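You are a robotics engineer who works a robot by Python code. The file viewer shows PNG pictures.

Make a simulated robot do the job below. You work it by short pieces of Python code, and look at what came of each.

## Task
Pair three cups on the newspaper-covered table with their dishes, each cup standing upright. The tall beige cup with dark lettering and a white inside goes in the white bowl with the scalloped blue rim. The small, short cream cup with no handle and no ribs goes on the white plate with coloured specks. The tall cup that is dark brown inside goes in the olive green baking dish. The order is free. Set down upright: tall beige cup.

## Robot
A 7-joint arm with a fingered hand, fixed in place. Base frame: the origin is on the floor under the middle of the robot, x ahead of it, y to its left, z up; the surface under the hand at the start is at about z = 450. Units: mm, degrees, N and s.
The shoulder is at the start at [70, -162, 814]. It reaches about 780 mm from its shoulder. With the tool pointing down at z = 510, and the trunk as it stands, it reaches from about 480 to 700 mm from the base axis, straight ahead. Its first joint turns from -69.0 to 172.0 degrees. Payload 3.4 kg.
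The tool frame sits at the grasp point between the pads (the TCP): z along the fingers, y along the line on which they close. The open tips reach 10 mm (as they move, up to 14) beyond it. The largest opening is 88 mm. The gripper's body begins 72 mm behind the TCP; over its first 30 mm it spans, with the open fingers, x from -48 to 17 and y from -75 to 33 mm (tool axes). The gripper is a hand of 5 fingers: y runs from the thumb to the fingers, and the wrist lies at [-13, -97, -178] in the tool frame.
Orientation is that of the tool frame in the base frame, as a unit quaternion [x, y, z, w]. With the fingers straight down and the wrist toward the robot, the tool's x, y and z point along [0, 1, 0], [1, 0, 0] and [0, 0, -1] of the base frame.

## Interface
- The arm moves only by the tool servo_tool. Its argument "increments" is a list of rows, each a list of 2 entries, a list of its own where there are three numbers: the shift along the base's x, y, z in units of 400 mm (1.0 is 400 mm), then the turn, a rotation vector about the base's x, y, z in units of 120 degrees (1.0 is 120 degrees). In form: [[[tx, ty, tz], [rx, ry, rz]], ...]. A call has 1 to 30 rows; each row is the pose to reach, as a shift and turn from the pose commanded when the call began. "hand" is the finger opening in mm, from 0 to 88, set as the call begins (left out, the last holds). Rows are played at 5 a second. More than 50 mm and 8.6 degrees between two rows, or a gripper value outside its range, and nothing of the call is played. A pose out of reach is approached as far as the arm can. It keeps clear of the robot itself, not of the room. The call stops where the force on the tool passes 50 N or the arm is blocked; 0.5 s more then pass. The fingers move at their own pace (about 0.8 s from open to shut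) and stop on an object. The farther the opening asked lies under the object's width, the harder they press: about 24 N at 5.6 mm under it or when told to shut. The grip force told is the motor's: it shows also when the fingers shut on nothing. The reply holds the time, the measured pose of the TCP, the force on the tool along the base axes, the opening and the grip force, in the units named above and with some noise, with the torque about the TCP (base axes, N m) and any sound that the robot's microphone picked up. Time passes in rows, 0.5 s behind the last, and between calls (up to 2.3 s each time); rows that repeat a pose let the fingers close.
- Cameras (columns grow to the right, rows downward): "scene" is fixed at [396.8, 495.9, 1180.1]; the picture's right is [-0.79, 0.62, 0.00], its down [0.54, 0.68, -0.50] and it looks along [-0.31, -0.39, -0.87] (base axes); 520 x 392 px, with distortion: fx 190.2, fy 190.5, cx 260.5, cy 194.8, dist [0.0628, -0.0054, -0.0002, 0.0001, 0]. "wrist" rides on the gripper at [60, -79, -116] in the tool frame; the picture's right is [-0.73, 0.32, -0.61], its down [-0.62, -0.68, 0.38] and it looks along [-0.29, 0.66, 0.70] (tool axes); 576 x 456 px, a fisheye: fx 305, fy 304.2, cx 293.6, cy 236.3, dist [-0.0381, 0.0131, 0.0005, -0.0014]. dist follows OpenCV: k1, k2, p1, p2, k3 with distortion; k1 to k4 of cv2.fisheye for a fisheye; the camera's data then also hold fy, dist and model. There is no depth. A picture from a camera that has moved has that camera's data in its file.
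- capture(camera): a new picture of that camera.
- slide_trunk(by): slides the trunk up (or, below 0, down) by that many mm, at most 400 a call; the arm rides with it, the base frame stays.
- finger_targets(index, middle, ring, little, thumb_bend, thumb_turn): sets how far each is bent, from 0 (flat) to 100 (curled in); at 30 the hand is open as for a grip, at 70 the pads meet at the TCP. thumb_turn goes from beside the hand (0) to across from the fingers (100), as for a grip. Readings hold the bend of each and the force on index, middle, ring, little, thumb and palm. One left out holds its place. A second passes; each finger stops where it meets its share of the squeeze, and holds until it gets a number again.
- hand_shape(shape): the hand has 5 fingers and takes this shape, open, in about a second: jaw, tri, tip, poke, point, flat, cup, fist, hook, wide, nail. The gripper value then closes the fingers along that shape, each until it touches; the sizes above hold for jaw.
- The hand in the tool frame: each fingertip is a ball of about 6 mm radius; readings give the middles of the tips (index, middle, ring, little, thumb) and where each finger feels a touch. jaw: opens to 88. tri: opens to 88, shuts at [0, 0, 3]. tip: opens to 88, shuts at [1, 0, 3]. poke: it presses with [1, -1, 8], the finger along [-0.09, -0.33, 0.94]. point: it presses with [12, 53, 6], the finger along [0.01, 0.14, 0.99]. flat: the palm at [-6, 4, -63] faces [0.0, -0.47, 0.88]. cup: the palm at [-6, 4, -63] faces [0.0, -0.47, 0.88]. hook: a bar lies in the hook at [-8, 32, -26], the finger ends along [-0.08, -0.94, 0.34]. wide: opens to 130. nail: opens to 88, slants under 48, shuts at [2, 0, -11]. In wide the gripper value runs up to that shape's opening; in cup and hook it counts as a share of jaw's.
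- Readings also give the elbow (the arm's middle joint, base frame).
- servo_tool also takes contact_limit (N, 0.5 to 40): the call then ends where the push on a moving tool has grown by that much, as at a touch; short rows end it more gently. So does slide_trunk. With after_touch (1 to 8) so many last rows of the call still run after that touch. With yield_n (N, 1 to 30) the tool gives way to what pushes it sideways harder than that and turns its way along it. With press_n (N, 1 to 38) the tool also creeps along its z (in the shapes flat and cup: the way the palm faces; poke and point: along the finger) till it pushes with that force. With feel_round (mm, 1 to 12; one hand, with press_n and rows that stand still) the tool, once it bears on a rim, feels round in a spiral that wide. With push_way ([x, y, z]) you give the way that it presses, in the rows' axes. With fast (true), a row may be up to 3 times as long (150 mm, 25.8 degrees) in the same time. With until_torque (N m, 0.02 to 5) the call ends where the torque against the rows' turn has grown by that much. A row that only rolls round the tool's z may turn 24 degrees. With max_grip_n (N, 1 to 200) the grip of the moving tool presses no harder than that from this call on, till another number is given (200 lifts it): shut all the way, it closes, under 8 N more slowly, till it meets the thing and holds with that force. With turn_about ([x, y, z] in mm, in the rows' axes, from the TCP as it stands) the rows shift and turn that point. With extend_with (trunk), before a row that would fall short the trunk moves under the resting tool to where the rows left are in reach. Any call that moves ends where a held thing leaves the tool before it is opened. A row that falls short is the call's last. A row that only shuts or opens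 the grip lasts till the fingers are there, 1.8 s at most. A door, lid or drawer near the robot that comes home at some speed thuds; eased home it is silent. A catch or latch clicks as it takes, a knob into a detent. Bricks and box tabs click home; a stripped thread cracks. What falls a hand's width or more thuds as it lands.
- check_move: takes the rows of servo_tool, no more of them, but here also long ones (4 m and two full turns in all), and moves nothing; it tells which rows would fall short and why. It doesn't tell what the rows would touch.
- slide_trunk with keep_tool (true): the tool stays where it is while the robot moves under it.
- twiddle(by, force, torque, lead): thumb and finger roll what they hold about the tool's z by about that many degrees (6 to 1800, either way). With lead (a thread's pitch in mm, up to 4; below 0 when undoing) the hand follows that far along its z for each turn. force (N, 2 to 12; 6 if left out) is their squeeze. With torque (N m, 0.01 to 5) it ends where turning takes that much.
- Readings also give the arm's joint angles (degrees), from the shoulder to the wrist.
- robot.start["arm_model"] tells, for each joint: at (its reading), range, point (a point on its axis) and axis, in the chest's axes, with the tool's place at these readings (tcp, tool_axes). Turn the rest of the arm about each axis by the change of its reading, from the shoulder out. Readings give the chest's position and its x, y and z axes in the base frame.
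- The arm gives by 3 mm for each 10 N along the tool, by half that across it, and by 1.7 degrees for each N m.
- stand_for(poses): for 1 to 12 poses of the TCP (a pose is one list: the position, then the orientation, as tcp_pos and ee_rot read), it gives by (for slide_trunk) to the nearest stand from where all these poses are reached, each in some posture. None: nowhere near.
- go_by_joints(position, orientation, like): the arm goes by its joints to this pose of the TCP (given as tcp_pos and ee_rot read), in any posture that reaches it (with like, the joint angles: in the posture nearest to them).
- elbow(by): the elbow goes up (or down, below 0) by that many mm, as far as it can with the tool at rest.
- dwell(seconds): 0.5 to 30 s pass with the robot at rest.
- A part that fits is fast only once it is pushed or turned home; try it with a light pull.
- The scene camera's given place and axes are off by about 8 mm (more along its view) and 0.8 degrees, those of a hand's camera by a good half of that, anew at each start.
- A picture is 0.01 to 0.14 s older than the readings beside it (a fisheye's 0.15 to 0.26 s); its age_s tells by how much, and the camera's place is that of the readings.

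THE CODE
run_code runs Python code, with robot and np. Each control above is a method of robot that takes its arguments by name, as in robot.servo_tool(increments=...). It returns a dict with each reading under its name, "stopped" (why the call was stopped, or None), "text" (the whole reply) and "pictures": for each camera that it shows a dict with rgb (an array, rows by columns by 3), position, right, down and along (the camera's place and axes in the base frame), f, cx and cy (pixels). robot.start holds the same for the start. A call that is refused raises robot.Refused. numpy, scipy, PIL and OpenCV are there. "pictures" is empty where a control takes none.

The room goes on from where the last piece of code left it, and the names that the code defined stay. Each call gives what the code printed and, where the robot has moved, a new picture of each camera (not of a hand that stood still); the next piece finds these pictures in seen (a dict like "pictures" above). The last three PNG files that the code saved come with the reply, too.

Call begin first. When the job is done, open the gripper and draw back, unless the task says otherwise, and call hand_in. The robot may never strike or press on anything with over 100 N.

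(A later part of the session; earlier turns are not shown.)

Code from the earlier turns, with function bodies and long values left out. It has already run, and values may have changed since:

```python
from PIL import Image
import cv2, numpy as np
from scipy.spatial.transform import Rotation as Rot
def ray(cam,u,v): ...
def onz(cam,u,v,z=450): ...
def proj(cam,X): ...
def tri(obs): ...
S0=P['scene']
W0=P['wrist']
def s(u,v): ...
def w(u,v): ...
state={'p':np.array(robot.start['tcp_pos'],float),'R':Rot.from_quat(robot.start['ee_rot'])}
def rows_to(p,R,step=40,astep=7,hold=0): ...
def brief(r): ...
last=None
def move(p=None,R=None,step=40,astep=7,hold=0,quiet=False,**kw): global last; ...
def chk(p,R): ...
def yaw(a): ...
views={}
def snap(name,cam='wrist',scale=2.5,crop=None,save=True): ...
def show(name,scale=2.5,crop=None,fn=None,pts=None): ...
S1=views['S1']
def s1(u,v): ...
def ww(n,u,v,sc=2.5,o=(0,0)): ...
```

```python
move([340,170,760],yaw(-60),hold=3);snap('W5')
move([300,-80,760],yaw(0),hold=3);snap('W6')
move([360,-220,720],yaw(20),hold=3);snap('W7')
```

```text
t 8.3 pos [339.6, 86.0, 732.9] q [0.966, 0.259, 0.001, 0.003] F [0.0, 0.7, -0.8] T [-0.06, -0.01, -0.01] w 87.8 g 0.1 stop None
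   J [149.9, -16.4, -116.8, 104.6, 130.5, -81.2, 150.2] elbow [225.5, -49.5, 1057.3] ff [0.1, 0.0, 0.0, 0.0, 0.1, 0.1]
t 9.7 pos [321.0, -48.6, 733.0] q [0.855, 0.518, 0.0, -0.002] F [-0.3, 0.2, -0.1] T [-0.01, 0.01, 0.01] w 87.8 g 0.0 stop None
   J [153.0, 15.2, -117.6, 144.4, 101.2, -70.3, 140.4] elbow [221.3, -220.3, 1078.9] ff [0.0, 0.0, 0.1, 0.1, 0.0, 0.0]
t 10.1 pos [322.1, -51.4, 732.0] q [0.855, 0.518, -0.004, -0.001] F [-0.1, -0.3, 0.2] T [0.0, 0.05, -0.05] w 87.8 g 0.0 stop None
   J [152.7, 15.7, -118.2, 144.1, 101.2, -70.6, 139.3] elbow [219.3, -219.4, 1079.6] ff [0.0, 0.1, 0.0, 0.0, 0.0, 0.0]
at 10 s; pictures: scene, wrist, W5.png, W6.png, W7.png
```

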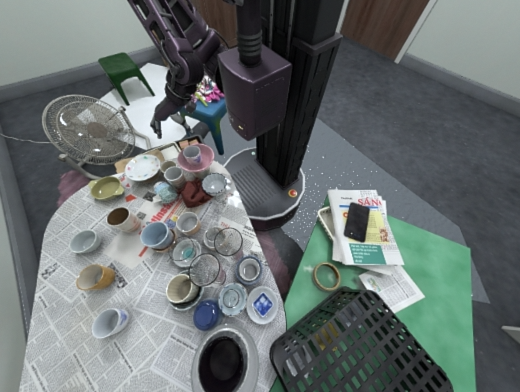

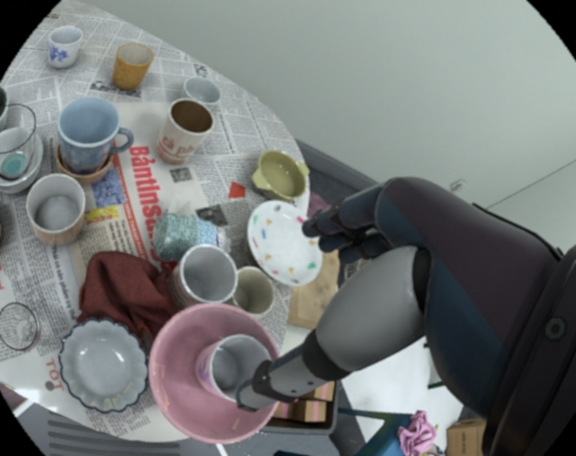

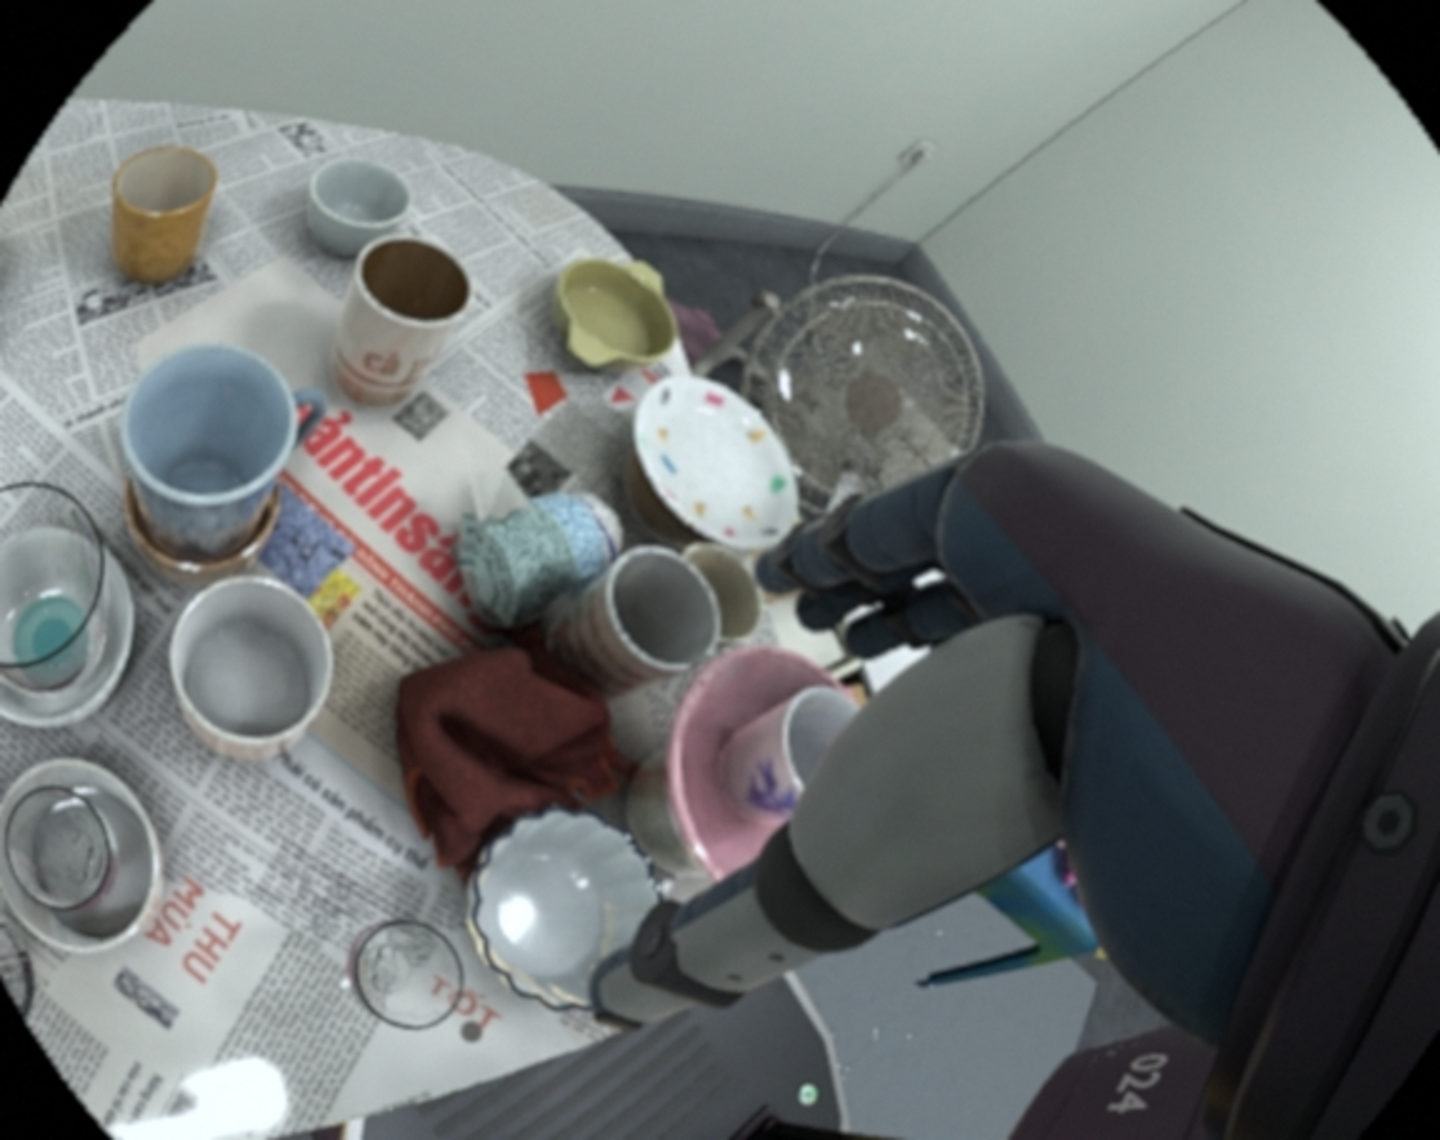

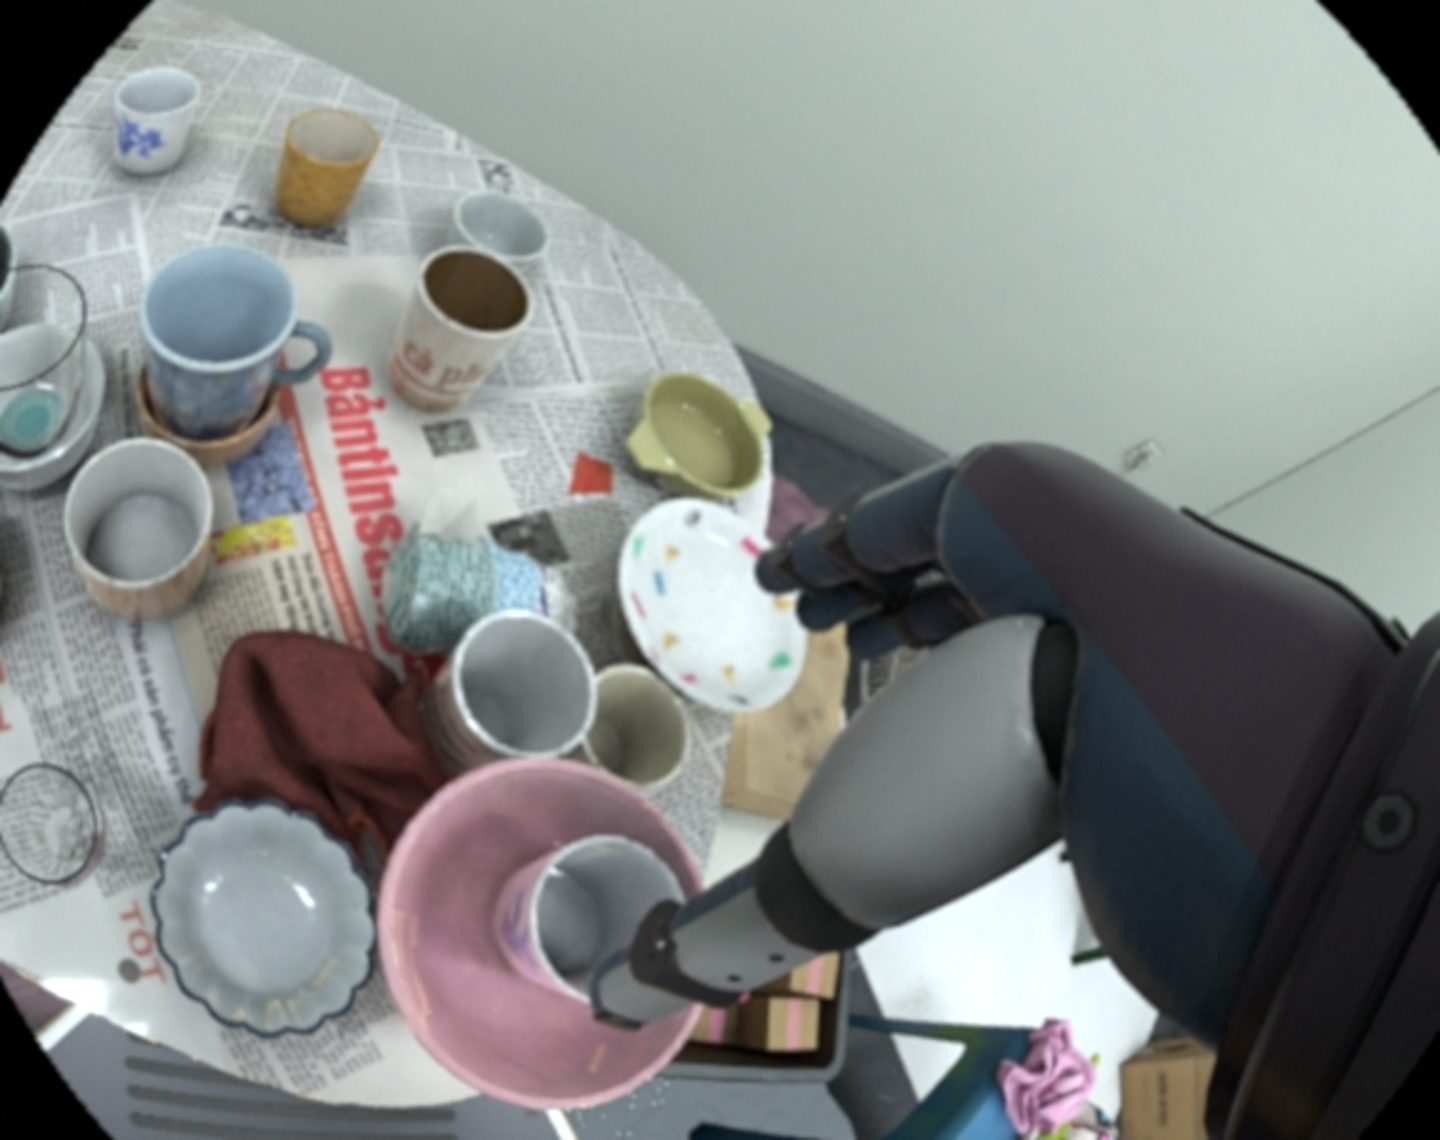

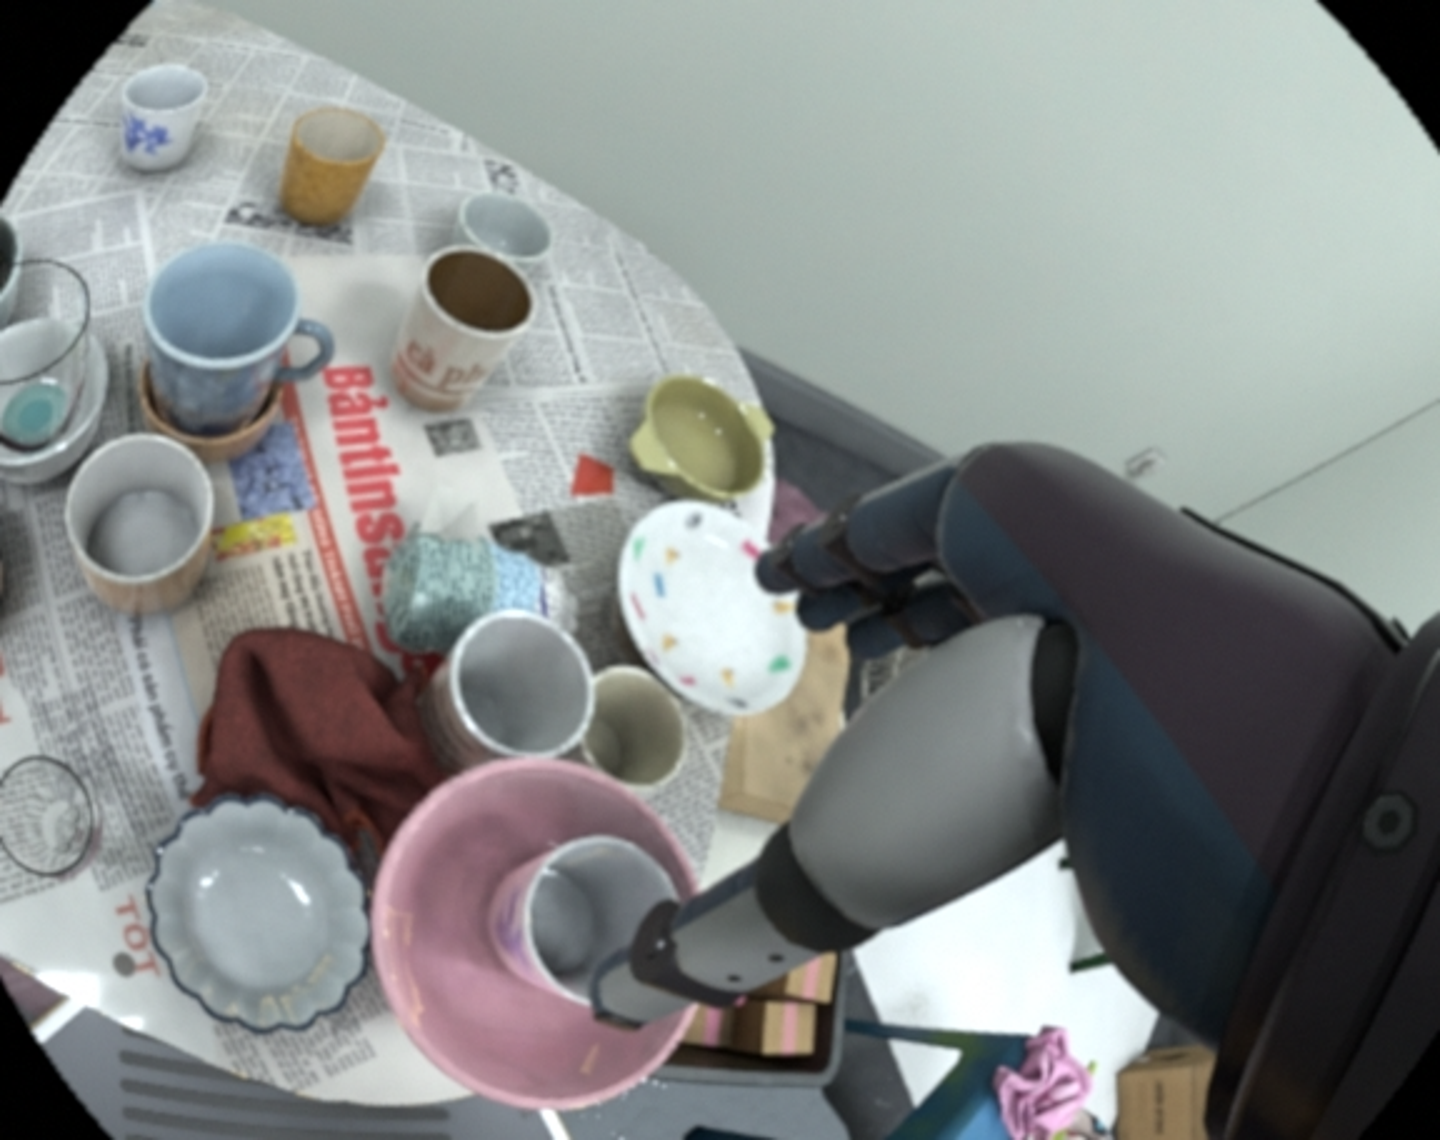

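```python
print(last['text'])
print(last.keys())
r=robot.check_move(increments=[[[0,0,0],[0,0,0]]]);print(r['text']);print(r.keys())
```

```text
time: 10.1
tcp_pos: [322.1, -51.4, 732.0]
ee_rot: [0.855, 0.518, -0.004, -0.001]
wrist_force: [-0.1, -0.3, 0.2]
ft_torque: [0.0, 0.05, -0.05]
gripper_width: 87.8
grip_force: 0.0
shape: jaw
bend: [30.0, 30.0, 30.0, 30.0, 30.0, 97.0]
finger forces: [0.0, 0.1, 0.0, 0.0, 0.0, 0.0]
fingertips: [[4.8, 48.9, 2.3], [-8.7, 49.9, 3.3], [-22.6, 49.7, -0.5], [-36.4, 48.6, -15.8], [-0.2, -50.4, 1.1]]
joint angles: [152.7, 15.7, -118.2, 144.1, 101.2, -70.6, 139.3]
elbow: [219.3, -219.4, 1079.6]
out of reach, approached as far as the arm can: row 1 (row 1: joint 4 at its end (1 is at the shoulder); short by 36.0 mm and 5.0 degrees)
joints allow a turn about the tool's z of: [100.0, 0.0]
trunk travel left (down, up): [-300.0, 640.0]
chest position: [3.5, 0.2, 814.5]
chest axes: [[1.0, 0.0001, -0.0042], [-0.0001, 1.0, -0.0013], [0.0042, 0.0013, 1.0]]
dict_keys(['stopped', 'text', 'time', 'tcp_pos', 'ee_rot', 'wrist_force', 'ft_torque', 'gripper_width', 'grip_force', 'shape', 'bend', 'finger forces', 'fingertips', 'joint angles', 'elbow', 'out of reach, approached as far as the arm can', "joints allow a turn about the tool's z of", 'trunk travel left (down, up)', 'chest position', 'chest axes', 'pictures'])
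every row is in reach
fingertips at the last pose, as now bent (base frame): [[368.0, -69.0, 730.0], [362.0, -82.0, 729.0], [356.0, -94.0, 732.0], [348.0, -105.0, 748.0], [278.0, -28.0, 731.0]]
dict_keys(['stopped', 'text', 'every row is in reach', 'fingertips at the last pose, as now bent (base frame)', 'pictures'])
at 10 s; pictures: scene, wrist
```

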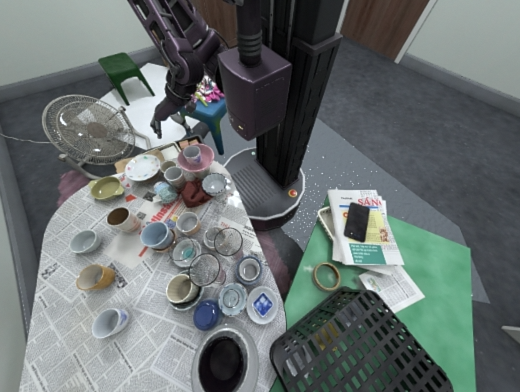

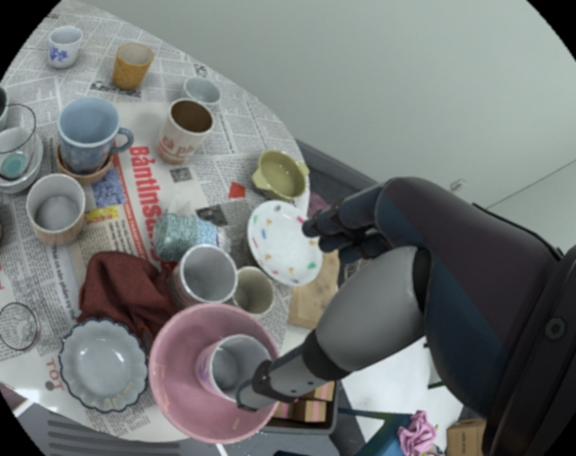

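```python
def sync(r=None):
    r=r or robot.dwell(seconds=0.5)
    state['p']=np.array(r['tcp_pos'],float);state['R']=Rot.from_quat(r['ee_rot']);return r
def move(p=None,R=None,step=40,astep=7,hold=0,quiet=False,check=True,**kw):
    global last
    p=state['p'].copy() if p is None else np.array(p,float);R=state['R'] if R is None else R
    if check and 'extend_with' not in kw:
        rows=rows_to(p,R,40,7)
        c=robot.check_move(increments=rows[:30])
        if 'every row is in reach' not in c['text']:
            raise RuntimeError('not moved: '+c['text'])
    while True:
        rows=rows_to(p,R,step,astep,hold)
        part=rows[:30]
        r=robot.servo_tool(increments=part,**kw);last=r
        if r['stopped'] or 'out of reach' in r['text']:
            sync(r);print(r['text']);break
        state['p']=state['p']+np.array(part[-1][0])*400;state['R']=Rot.from_rotvec(np.array(part[-1][1])*120,degrees=True)*state['R']
        if len(rows)<=30:break
    if not quiet: brief(r)
    return r
sync()
xs=np.arange(200,860,1.0);ys=np.arange(-320,420,1.0)
GX,GY=np.meshgrid(xs,ys,indexing='ij')
def rect(c,z=450):
    uv=proj(c,np.stack([GX.ravel(),GY.ravel(),np.full(GX.size,z)],1)).astype(np.float32)
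    return cv2.remap(c['rgb'],uv[:,0].reshape(GX.shape),uv[:,1].reshape(GX.shape),cv2.INTER_CUBIC)
names=['S1','W0','W1','W2','W3','W4','W5','W6']
R_={n:rect(views[n]) for n in names}
mos=np.vstack([np.hstack([R_[n][::-1,::-1] for n in names[i:i+2]]) for i in (0,4)])
Image.fromarray(mos).save('a.png')
```

```text
at 11 s; pictures: scene, wrist, a.png
```

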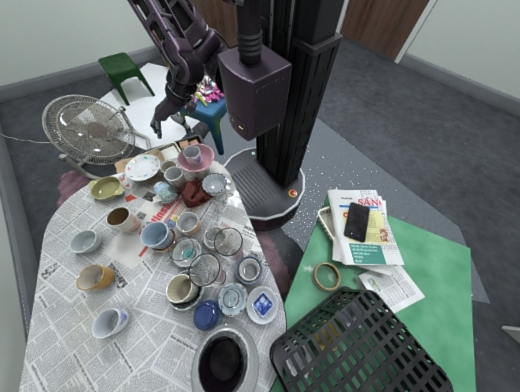

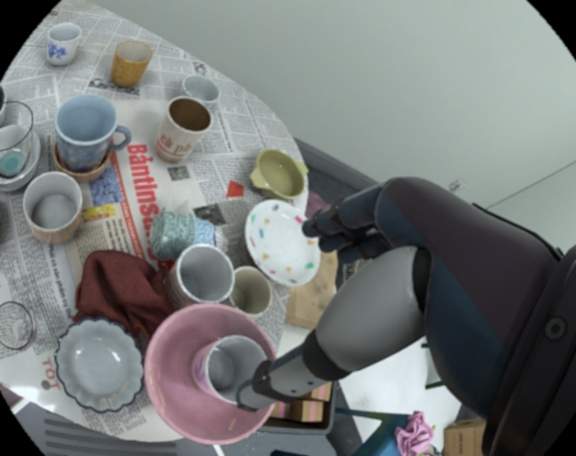

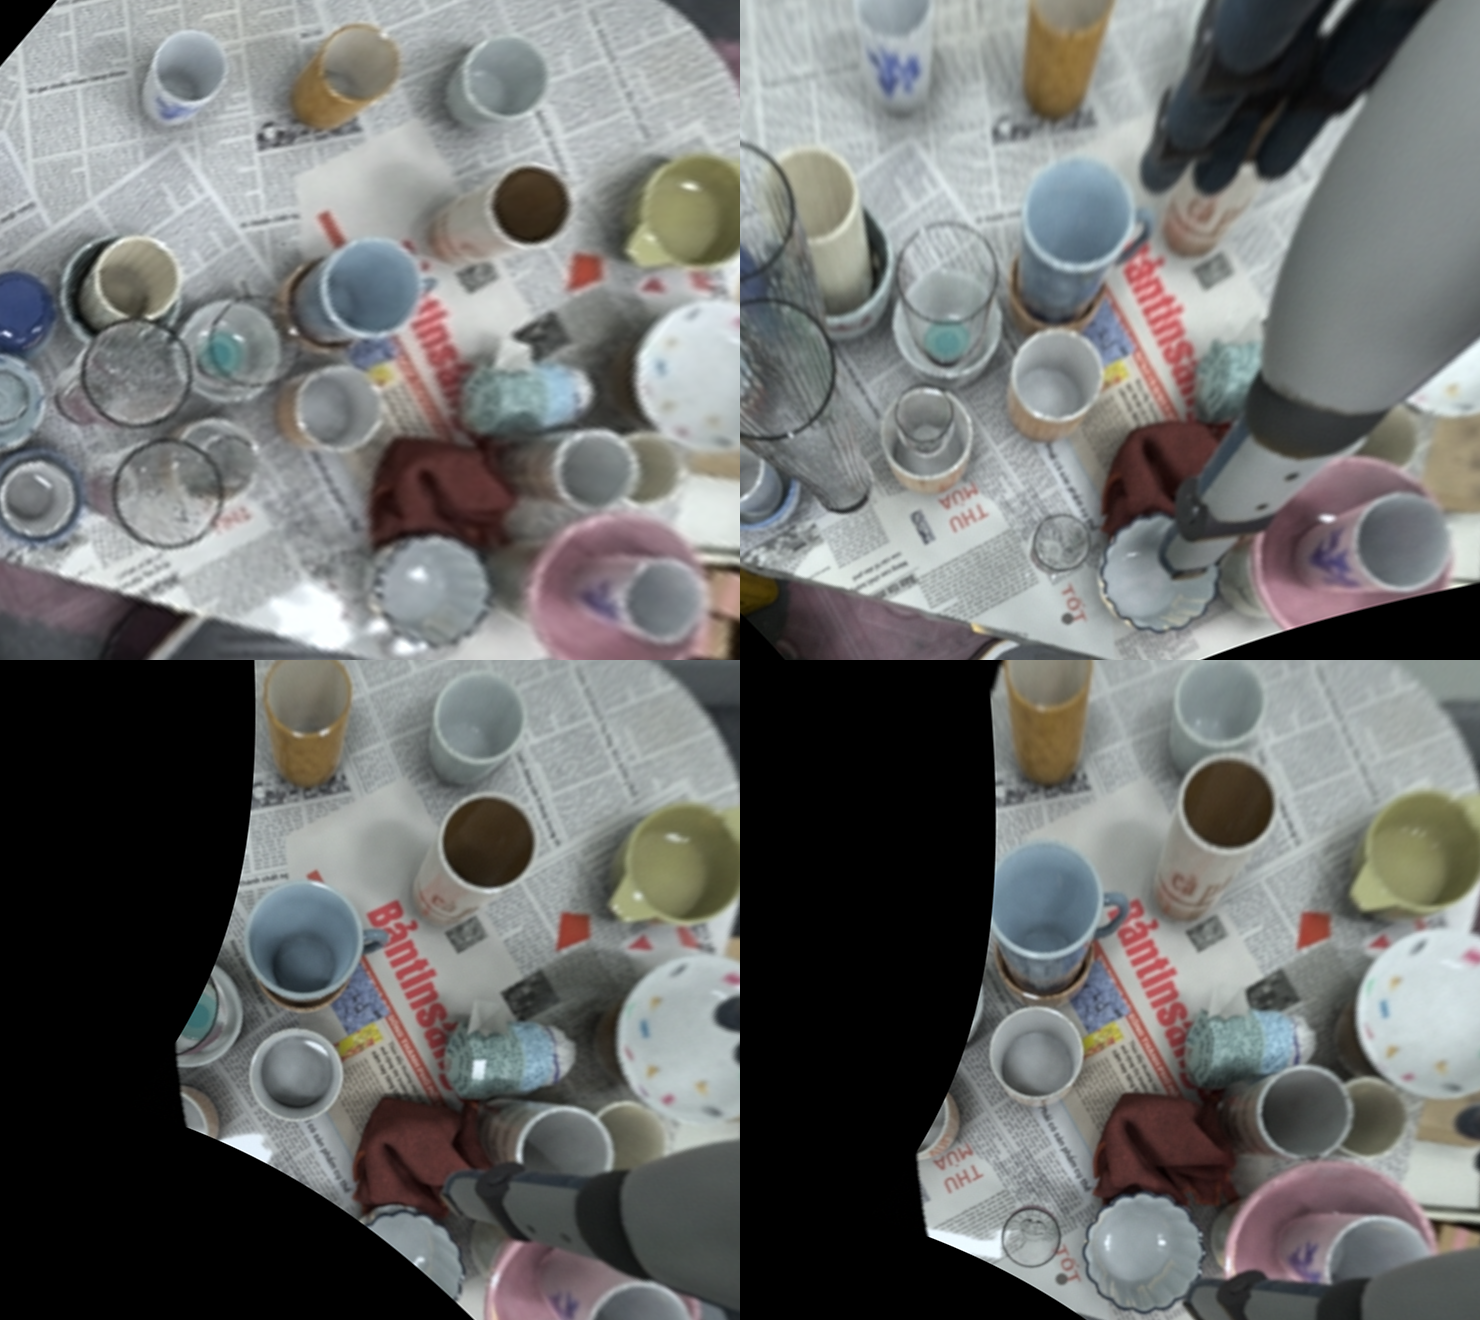

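```python
from scipy.optimize import least_squares
import itertools
def handmask():
    m=np.full((456,576),255,np.uint8)
    cv2.fillPoly(m,[np.array([(295,222),(385,170),(420,172),(576,245),(576,456),(470,456),(430,345),(300,405),(235,415),(232,385),(310,325),(330,275)])],0)
    cv2.circle(m,(294,236),380,0,130)
    return m
HM=handmask()
def rectmask(c,z=450):
    uv=proj(c,np.stack([GX.ravel(),GY.ravel(),np.full(GX.size,z)],1)).astype(np.float32)
    m=HM if c['model']=='fisheye' else np.full(c['rgb'].shape[:2],255,np.uint8)
    return cv2.remap(m,uv[:,0].reshape(GX.shape),uv[:,1].reshape(GX.shape),cv2.INTER_NEAREST)
def prep(im):
    g=cv2.cvtColor(im,cv2.COLOR_RGB2GRAY).astype(np.float32)
    return cv2.GaussianBlur(g,(0,0),1.3)-cv2.GaussianBlur(g,(0,0),7)
def matches(names,cams,z=450,h=18,sr=18):
    G={n:prep(rect(cams[n],z)) for n in names};M={n:rectmask(cams[n],z) for n in names}
    out=[]
    for a,b in itertools.combinations(names,2):
        for i in range(h+sr,len(xs)-h-sr,16):
            for j in range(h+sr,len(ys)-h-sr,16):
                if M[a][i-h:i+h+1,j-h:j+h+1].min()==0 or M[b][i-h-5:i+h+6,j-h-5:j+h+6].min()==0: continue
                T=G[a][i-h:i+h+1,j-h:j+h+1]
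                if T.std()<4: continue
                res=cv2.matchTemplate(G[b][i-h-sr:i+h+sr+1,j-h-sr:j+h+sr+1],T,cv2.TM_CCOEFF_NORMED)
                k,l=np.unravel_index(res.argmax(),res.shape)
                if res[k,l]<0.82 or min(k,l)<1 or max(k,l)>2*sr-1: continue
                d2k=res[k-1,l]-2*res[k,l]+res[k+1,l];d2l=res[k,l-1]-2*res[k,l]+res[k,l+1]
                dkl=(res[k+1,l+1]+res[k-1,l-1]-res[k+1,l-1]-res[k-1,l+1])/4
                H=-np.array([[d2k,dkl],[dkl,d2l]])
                if np.linalg.eigvalsh(H)[0]<0.015: continue
                dd=np.linalg.solve(H,np.array([res[k+1,l]-res[k-1,l],res[k,l+1]-res[k,l-1]])/2)
                Xa=[xs[i],ys[j],z];Xb=[xs[i]+k-sr+dd[0],ys[j]+l-sr+dd[1],z]
                out.append((a,b,proj(cams[a],Xa)[0],proj(cams[b],Xb)[0]))
    return out
def axes(c): return np.stack([c['right'],c['down'],c['along']],1)
def adj(c,d):
    A=axes(c);c2=dict(c);c2['position']=c['position']+A@d[:3];A=A@Rot.from_rotvec(d[3:6],degrees=True).as_matrix()
    c2['right'],c2['down'],c2['along']=A.T;return c2
def ba(names,ms):
    loc=[(a,b,axes(views[a]).T@ray(views[a],*p),axes(views[b]).T@ray(views[b],*q)) for a,b,p,q in ms]
    ia=np.array([names.index(m[0]) for m in loc]);ib=np.array([names.index(m[1]) for m in loc])
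    da=np.array([m[2] for m in loc]);db=np.array([m[3] for m in loc])
    def cams(x):
        return {n:(adj(views[n],x[6:12]) if n[0]=='S' else adj(adj(views[n],x[:6]),x[13+6*i:19+6*i])) for i,n in enumerate(names)}
    def res(x):
        C=cams(x);Pp=np.array([C[n]['position'] for n in names]);A=np.array([axes(C[n]) for n in names])
        def hit(ii,d):
            w=np.einsum('nij,nj->ni',A[ii],d);return Pp[ii]+w*((x[12]-Pp[ii][:,2])/w[:,2])[:,None]
        return (hit(ia,da)-hit(ib,db))[:,:2]
    def f(x):
        e=res(x).ravel()/0.7
        e=np.sign(e)*np.sqrt(np.log1p(e**2))
        return np.concatenate([e*0.7,x[:6]/[3,3,3,.4,.4,.4],x[6:12]/[6,6,8,.6,.6,.6],[(x[12]-450)/4],x[13:]/np.tile([.6,.6,.6,.15,.15,.15],len(names))])
    x0=np.zeros(13+6*len(names));x0[12]=450
    o=least_squares(f,x0);x=o.x;e=np.linalg.norm(res(x),axis=1)
    print('wrist',np.round(x[:6],2).tolist(),'scene',np.round(x[6:12],2).tolist(),'z',x[12],'median',np.median(e),len(e),(e<1.5).mean())
    print(np.round(x[13:].reshape(-1,6),2).tolist())
    return x,cams(x)
ms=matches(names,views);print(len(ms))
xc,C=ba(names,ms)
ms=matches(names,C,z=xc[12],sr=4);print(len(ms))
xc,C=ba(names,ms)
```

```text
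4027
wrist [-0.14, -6.74, 5.21, -0.11, -0.24, 0.21] scene [-5.06, -2.8, -5.84, -0.72, 0.23, -0.44] z 449.8213192722466 median 0.2497469042375795 4027 0.8944623789421405
[[0.0, 0.0, -0.0, 0.0, -0.0, -0.0], [-0.1, 0.32, 0.5, -0.03, 0.07, -0.16], [-0.1, -0.4, 0.4, 0.02, -0.07, -0.02], [0.31, -0.08, -0.28, 0.08, -0.12, -0.19], [-0.02, -0.69, -0.54, -0.05, -0.14, -0.06], [-0.46, 1.03, -1.16, 0.08, -0.08, -0.09], [1.61, -0.31, 1.7, 0.18, 0.12, 0.03], [-1.25, -0.14, -0.42, -0.29, 0.19, 0.53]]
Traceback (most recent call last):
  File "code10", line 63, in <module>
    ms=matches(names,C,z=xc[12],sr=4);print(len(ms))
  File "code10", line 23, in matches
    if M[a][i-h:i+h+1,j-h:j+h+1].min()==0 or M[b][i-h-5:i+h+6,j-h-5:j+h+6].min()==0: continue
                                             ~~~~~~~~~~~~~~~~~~~~~~~~~~~~~~~~~^^
ValueError: zero-size array to reduction operation minimum which has no identity
at 11 s; pictures: none, as the robot has not moved
```

```python
ms=matches(names,C,z=xc[12],sr=6);print(len(ms))
xc,C=ba(names,ms)
r=robot.dwell(seconds=0.5);c=snap('W8',save=False)
Rt=Rot.from_quat(r['ee_rot']);tips=Rt.apply(r['fingertips'])+r['tcp_pos']
print(Rt.inv().apply(c['position']-r['tcp_pos']))
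views['W8c']=adj(c,xc[:6])
sph=np.random.randn(300,3);sph=6*sph/np.linalg.norm(sph,axis=1)[:,None]
pts=[(t+sph,(255,255,0)) for t in tips]
show('W8',5,(210,180,400,430),'a.png',pts);show('W8c',5,(210,180,400,430),'b.png',pts)
Image.fromarray(np.hstack([np.array(Image.open('a.png')),np.array(Image.open('b.png'))])).save('a.png')
import os;os.remove('b.png')
```

```text
3880
wrist [-0.11, -6.79, 5.05, -0.12, -0.24, 0.19] scene [-4.88, -2.32, -6.16, -0.69, 0.23, -0.44] z 449.6059694624025 median 0.21920840884333234 3880 0.9652061855670103
[[0.0, 0.0, 0.0, 0.0, 0.0, -0.0], [-0.22, 0.25, 0.42, -0.04, 0.06, -0.16], [0.03, -0.57, 0.41, 0.0, -0.08, -0.03], [0.37, 0.06, -0.11, 0.1, -0.13, -0.17], [-0.12, -0.65, -0.5, -0.04, -0.14, -0.07], [-0.5, 1.08, -1.2, 0.09, -0.07, -0.1], [1.61, -0.33, 1.59, 0.17, 0.13, 0.03], [-1.16, -0.11, -0.41, -0.3, 0.19, 0.53]]
[  59.3  -78.7 -115.7]
at 11 s; pictures: scene, wrist, a.png
```

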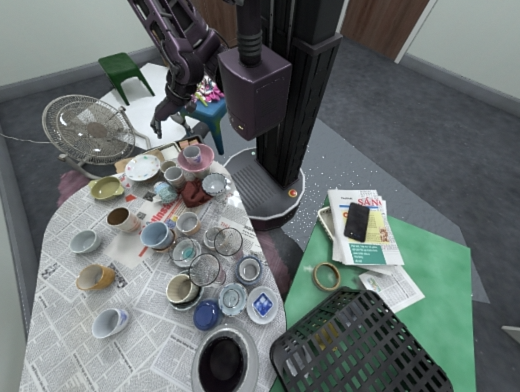

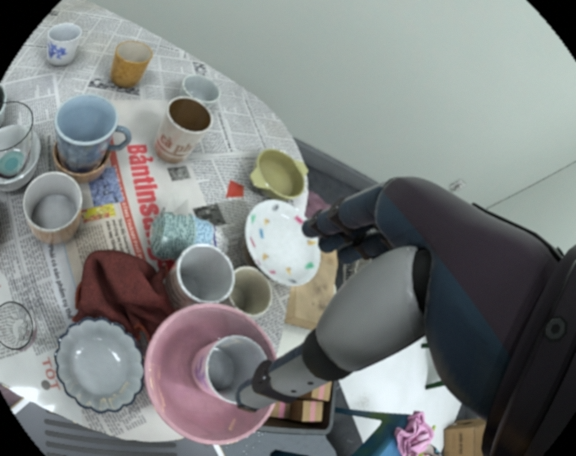

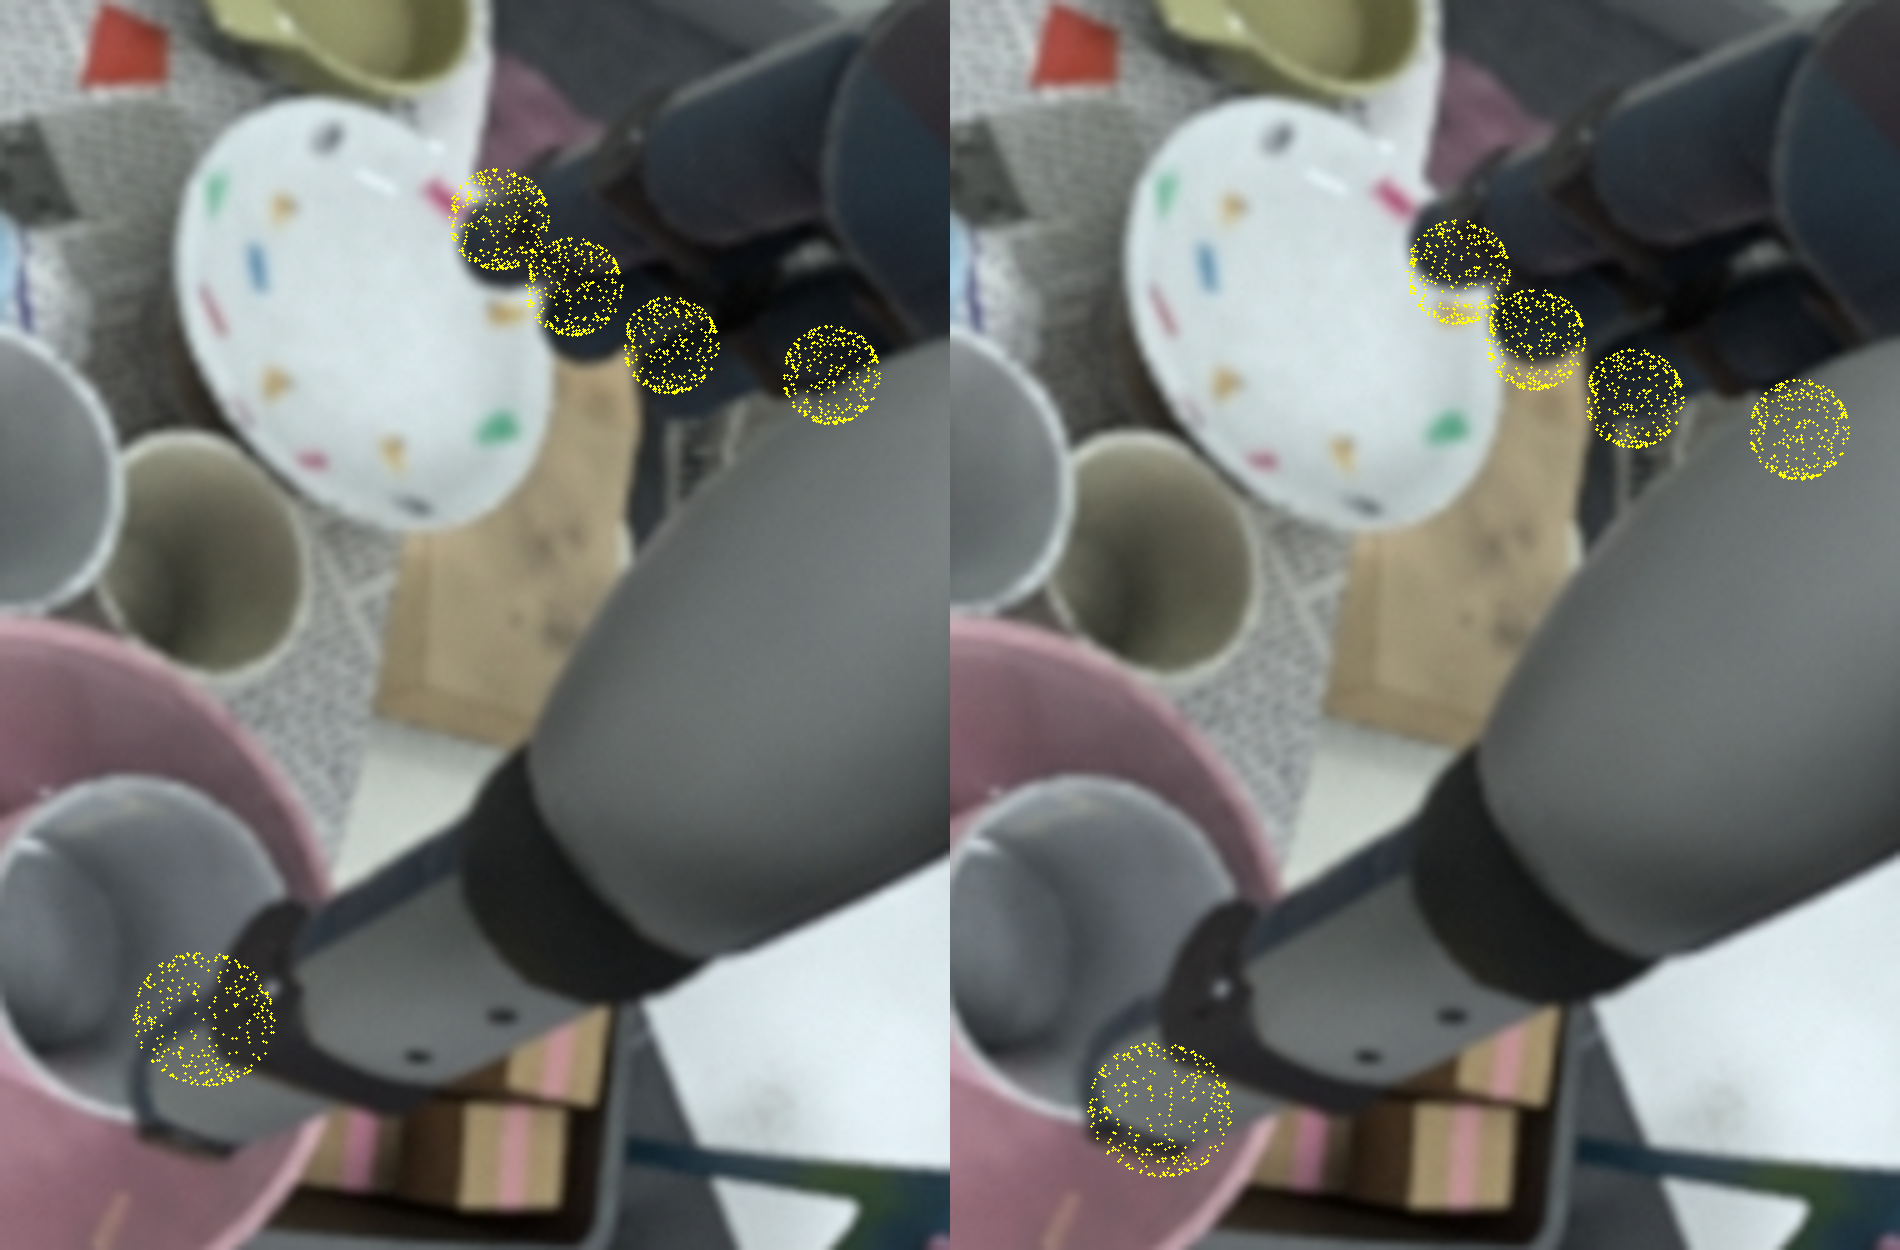

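```python
tipobs=[(tips[0],(310.6,226.6)),(tips[1],(325.6,242.)),(tips[2],(345.2,253.6)),(tips[4],(250.2,394.))]
def ba(names,ms,verbose=True):
    loc=[(a,b,axes(views[a]).T@ray(views[a],*p),axes(views[b]).T@ray(views[b],*q)) for a,b,p,q in ms]
    ia=np.array([names.index(m[0]) for m in loc]);ib=np.array([names.index(m[1]) for m in loc])
    da=np.array([m[2] for m in loc]);db=np.array([m[3] for m in loc])
    def cams(x):
        return {n:(adj(views[n],x[6:12]) if n[0]=='S' else adj(adj(views[n],x[:6]),x[13+6*i:19+6*i])) for i,n in enumerate(names)}
    def res(x):
        C=cams(x);Pp=np.array([C[n]['position'] for n in names]);A=np.array([axes(C[n]) for n in names])
        def hit(ii,d):
            w=np.einsum('nij,nj->ni',A[ii],d);return Pp[ii]+w*((x[12]-Pp[ii][:,2])/w[:,2])[:,None]
        return (hit(ia,da)-hit(ib,db))[:,:2]
    def f(x):
        e=res(x).ravel()/0.7
        e=np.sign(e)*np.sqrt(np.log1p(e**2))
        c=adj(views['W8'],x[:6]);et=np.concatenate([proj(c,t)[0]-uv for t,uv in tipobs])/1.0
        return np.concatenate([e*0.5,et,x[:6]/[3,3,3,.4,.4,.4],x[6:12]/[6,6,8,.6,.6,.6],[(x[12]-450)/4],x[13:]/np.tile([.7,.7,.7,.2,.2,.2],len(names))])
    x0=np.zeros(13+6*len(names));x0[12]=450
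    o=least_squares(f,x0);x=o.x;e=np.linalg.norm(res(x),axis=1)
    print('wrist',np.round(x[:6],2).tolist(),'scene',np.round(x[6:12],2).tolist(),'z',x[12],'median',np.median(e),len(e),(e<1.5).mean())
    c=adj(views['W8'],x[:6]);print([proj(c,t)[0]-uv for t,uv in tipobs])
    if verbose:print(np.round(x[13:].reshape(-1,6),2).tolist())
    return x,cams(x)
xc,C=ba(names,ms)
AM=robot.start['arm_model'];q0=np.array(AM['at']);JP=np.array(AM['point']);JA=np.array(AM['axis']);JA/=np.linalg.norm(JA,axis=1)[:,None]
LO,HI=np.array(AM['range']).T
T0p=np.array(AM['tcp']);T0R=Rot.from_matrix(np.array(AM['tool_axes']).T).as_matrix()
def rod(a,t):
    K=np.array([[0,-a[2],a[1]],[a[2],0,-a[0]],[-a[1],a[0],0]]);return np.eye(3)+np.sin(t)*K+(1-np.cos(t))*K@K
def fk(q,chest=(3,1,815),full=False):
    Rm=np.eye(3);t=np.array(chest,float);pts=[];axs=[]
    for i in range(7):
        pts.append(Rm@JP[i]+t);axs.append(Rm@JA[i])
        Ri=rod(JA[i],np.radians(q[i]-q0[i]));t=t+Rm@(JP[i]-Ri@JP[i]);Rm=Rm@Ri
    if full:return Rm@T0p+t,Rm@T0R,np.array(pts),np.array(axs)
    return Rm@T0p+t,Rm@T0R
p_,R__,pts_,ax_=fk(r['joint angles'],r['chest position'],True)
print(p_,r['tcp_pos'],Rot.from_matrix(R__).as_quat().tolist(),r['ee_rot']);print(pts_,r['elbow'])
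print(Rt.inv().apply(pts_-p_))
```

```text
wrist [0.19, -3.68, 4.79, -0.21, -0.21, 0.18] scene [-2.96, -2.89, -4.33, -0.65, 0.25, -0.41] z 448.6618461129395 median 0.22649184833458755 3880 0.9652061855670103
[array([-0.2,  1.6]), array([ 0.2, -0.2]), array([0.5, 0.1]), array([0.1, 0.7])]
[[-0.0, -0.0, 0.0, 0.0, -0.0, 0.0], [-1.13, -0.35, -0.46, 0.03, -0.05, -0.11], [-0.08, -0.69, 0.41, 0.06, -0.09, -0.03], [0.02, -0.05, -0.35, 0.15, -0.17, -0.18], [0.25, -0.91, 0.19, 0.02, -0.11, -0.07], [-0.03, 0.81, -0.56, 0.15, -0.06, -0.1], [1.97, -0.66, 2.19, 0.23, 0.15, 0.03], [-1.61, -0.24, -0.78, -0.24, 0.15, 0.54]]
[319.6 -53.4 732.7] [321.9, -51.1, 732.0] [0.8549778996608078, 0.518664066389024, -0.00023433497318851114, -0.0005678164457528952] [0.855, 0.518, -0.005, 0.0]
[[  70.1  -96.5  813.2]
 [  70.1 -163.   813.1]
 [ 110.7 -188.   892.5]
 [ 220.5 -222.3 1077.9]
 [ 236.1 -147.3 1034.1]
 [ 228.1  -20.   910.7]
 [ 257.4  -35.2  866.7]] [222.5, -219.3, 1078.6]
[[-154.4 -201.6  -78.1]
 [-213.3 -170.9  -77.7]
 [-217.4 -123.6 -157.3]
 [-198.6  -11.4 -343.4]
 [-124.5  -32.1 -300.2]
 [ -14.3  -97.5 -177.4]
 [ -13.8  -64.3 -133.6]]
at 11 s; pictures: none, as the robot has not moved
```

```python
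from scipy.optimize import minimize
from scipy.ndimage import map_coordinates
for n in names: views[n+'c']=C[n]
def circ(x,n=90):
    t=np.linspace(0,2*np.pi,n,endpoint=False);dx=x[3]*np.cos(t);dy=x[3]*np.sin(t)
    dz=0*t if len(x)<6 else x[4]*dx+x[5]*dy
    return np.stack([x[0]+dx,x[1]+dy,x[2]+dz],1)
def fitpts(obs,x0):
    # obs: list of (cam,u,v) on rim
    Pp=np.array([c['position'] for c,u,v in obs]);D=np.array([ray(*o) for o in obs])
    def f(x):
        nrm=np.array([0,0,1.]) if len(x)<6 else np.array([-x[4],-x[5],1.])
        t=((x[:3]-Pp)@nrm)/(D@nrm);H=Pp+D*t[:,None]
        return np.linalg.norm(H-x[:3],axis=1)-x[3]
    o=least_squares(f,np.array(x0,float),loss='soft_l1',f_scale=0.7);return o.x,np.abs(f(o.x)).mean()
def pl(n,L,sc=2.5,o=(0,0)): return [ww(n+'c',u,v,sc,o) for u,v in L]
def ps(L): return [(C['S1'],)+s1(u,v)[1:] for u,v in L]
O={}
O['brown']=fitpts(pl('W2',[(66,412),(229,405),(150,337),(140,489)])+pl('W3',[(309,425),(459,443),(375,369),(388,502)])+pl('W4',[(256,262),(388,270),(318,216),(325,316)])+pl('W1',[(197,392),(320,390),(258,339),(258,446)])+ps([(232,490),(348,470),(300,434),(275,529)]),[615,-22,555,35])
O['beige']=fitpts(pl('W1',[(295,822),(443,830),(365,751),(370,904)])+pl('W2',[(94,1030),(296,1060),(185,948)])+pl('W4',[(520,620),(660,645),(583,561),(598,711)])+pl('W6',[(449,680),(596,690),(520,611),(527,760)])+pl('W5',[(606,595),(721,620),(657,547),(670,671)]),[390,-74,561,36])
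O['cream']=fitpts(pl('W1',[(553,825),(493,759),(500,885)])+pl('W2',[(306,1035),(472,1052),(385,965),(395,1126)])+pl('W4',[(720,622),(655,554),(680,668)])+pl('W6',[(690,730),(630,664),(640,787)])+pl('W3',[(750,730)]),[390,-148,527,30])
O['plate']=fitpts(pl('W1',[(454,650),(667,690),(545,559),(578,781)])+pl('W2',[(357,830),(660,870),(495,689),(520,1008)])+pl('W4',[(574,425),(770,505),(637,366),(710,560)])+pl('W5',[(635,430),(799,490),(683,376),(750,549)])+ps([(326,250),(502,222),(430,172),(390,305)]),[473,-202,530,60,0,0])
O['pink']=fitpts(pl('W6',[(380,925),(535,758),(555,1107),(700,890)])+pl('W1',[(281,1050),(435,902),(600,1060)])+pl('W4',[(588,820),(705,679)])+pl('W5',[(669,770),(755,647)])+ps([(585,200),(771,180),(690,118),(670,260)]),[285,-83,570,70,0,0])
O['pinkcup']=fitpts(pl('W1',[(406,1050),(560,1058),(480,980),(487,1128)])+pl('W3',[(850,1000),(947,995),(898,928),(897,1069)])+pl('W6',[(530,915),(612,836)])+ps([(615,160),(702,155),(662,128),(655,188)]),[288,-94,598,30])
O['scallop']=fitpts(pl('W4',[(371,965),(594,990),(478,865),(485,1089)])+pl('W6',[(151,912),(377,925),(258,798),(272,1035)])+pl('W5',[(470,900),(560,809)])+pl('W1',[(102,1050),(180,973)])+ps([(709,328),(835,312),(780,264),(765,380)]),[280,25,500,52])
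O['olive']=fitpts(pl('W2',[(510,460),(550,647),(440,530),(625,575)])+pl('W3',[(610,350),(660,485),(703,440),(562,390)])+pl('W4',[(545,240),(590,356),(636,315),(502,275)])+pl('W1',[(522,398),(555,533),(468,450),(608,480)])+ps([(250,282),(205,397),(153,360)]),[630,-224,497,50])
O['short']=fitpts(pl('W3',[(143,935),(331,960),(228,852),(245,1048)])+pl('W4',[(41,690),(213,700),(120,601),(130,793)])+pl('W6',[(66,512),(213,510),(138,438),(138,587)]),[446,117,510,38])
for k,v in O.items():print(k,np.round(v[0],2).tolist(),round(v[1],2))
pts=[(circ(v[0],50),(255,0,0)) for v in O.values()]
show('W1c',4,(0,110,300,456),'a.png',pts);show('W4c',4,(60,60,360,456),'b.png',pts)
```

```text
brown [625.06, -24.12, 544.26, 36.53] 0.56
beige [394.97, -78.1, 547.52, 35.31] 0.29
cream [395.81, -154.04, 513.35, 33.48] 0.38
plate [480.15, -210.61, 517.03, 68.14, 0.01, -0.05] 0.75
pink [284.68, -89.97, 556.11, 74.77, -0.01, -0.01] 0.63
pinkcup [290.16, -98.59, 586.74, 33.64] 0.69
scallop [280.86, 26.49, 495.45, 52.73] 1.26
olive [641.42, -232.6, 481.5, 55.63] 0.68
short [451.16, 119.07, 507.81, 39.31] 0.5
at 11 s; pictures: a.png, b.png
```

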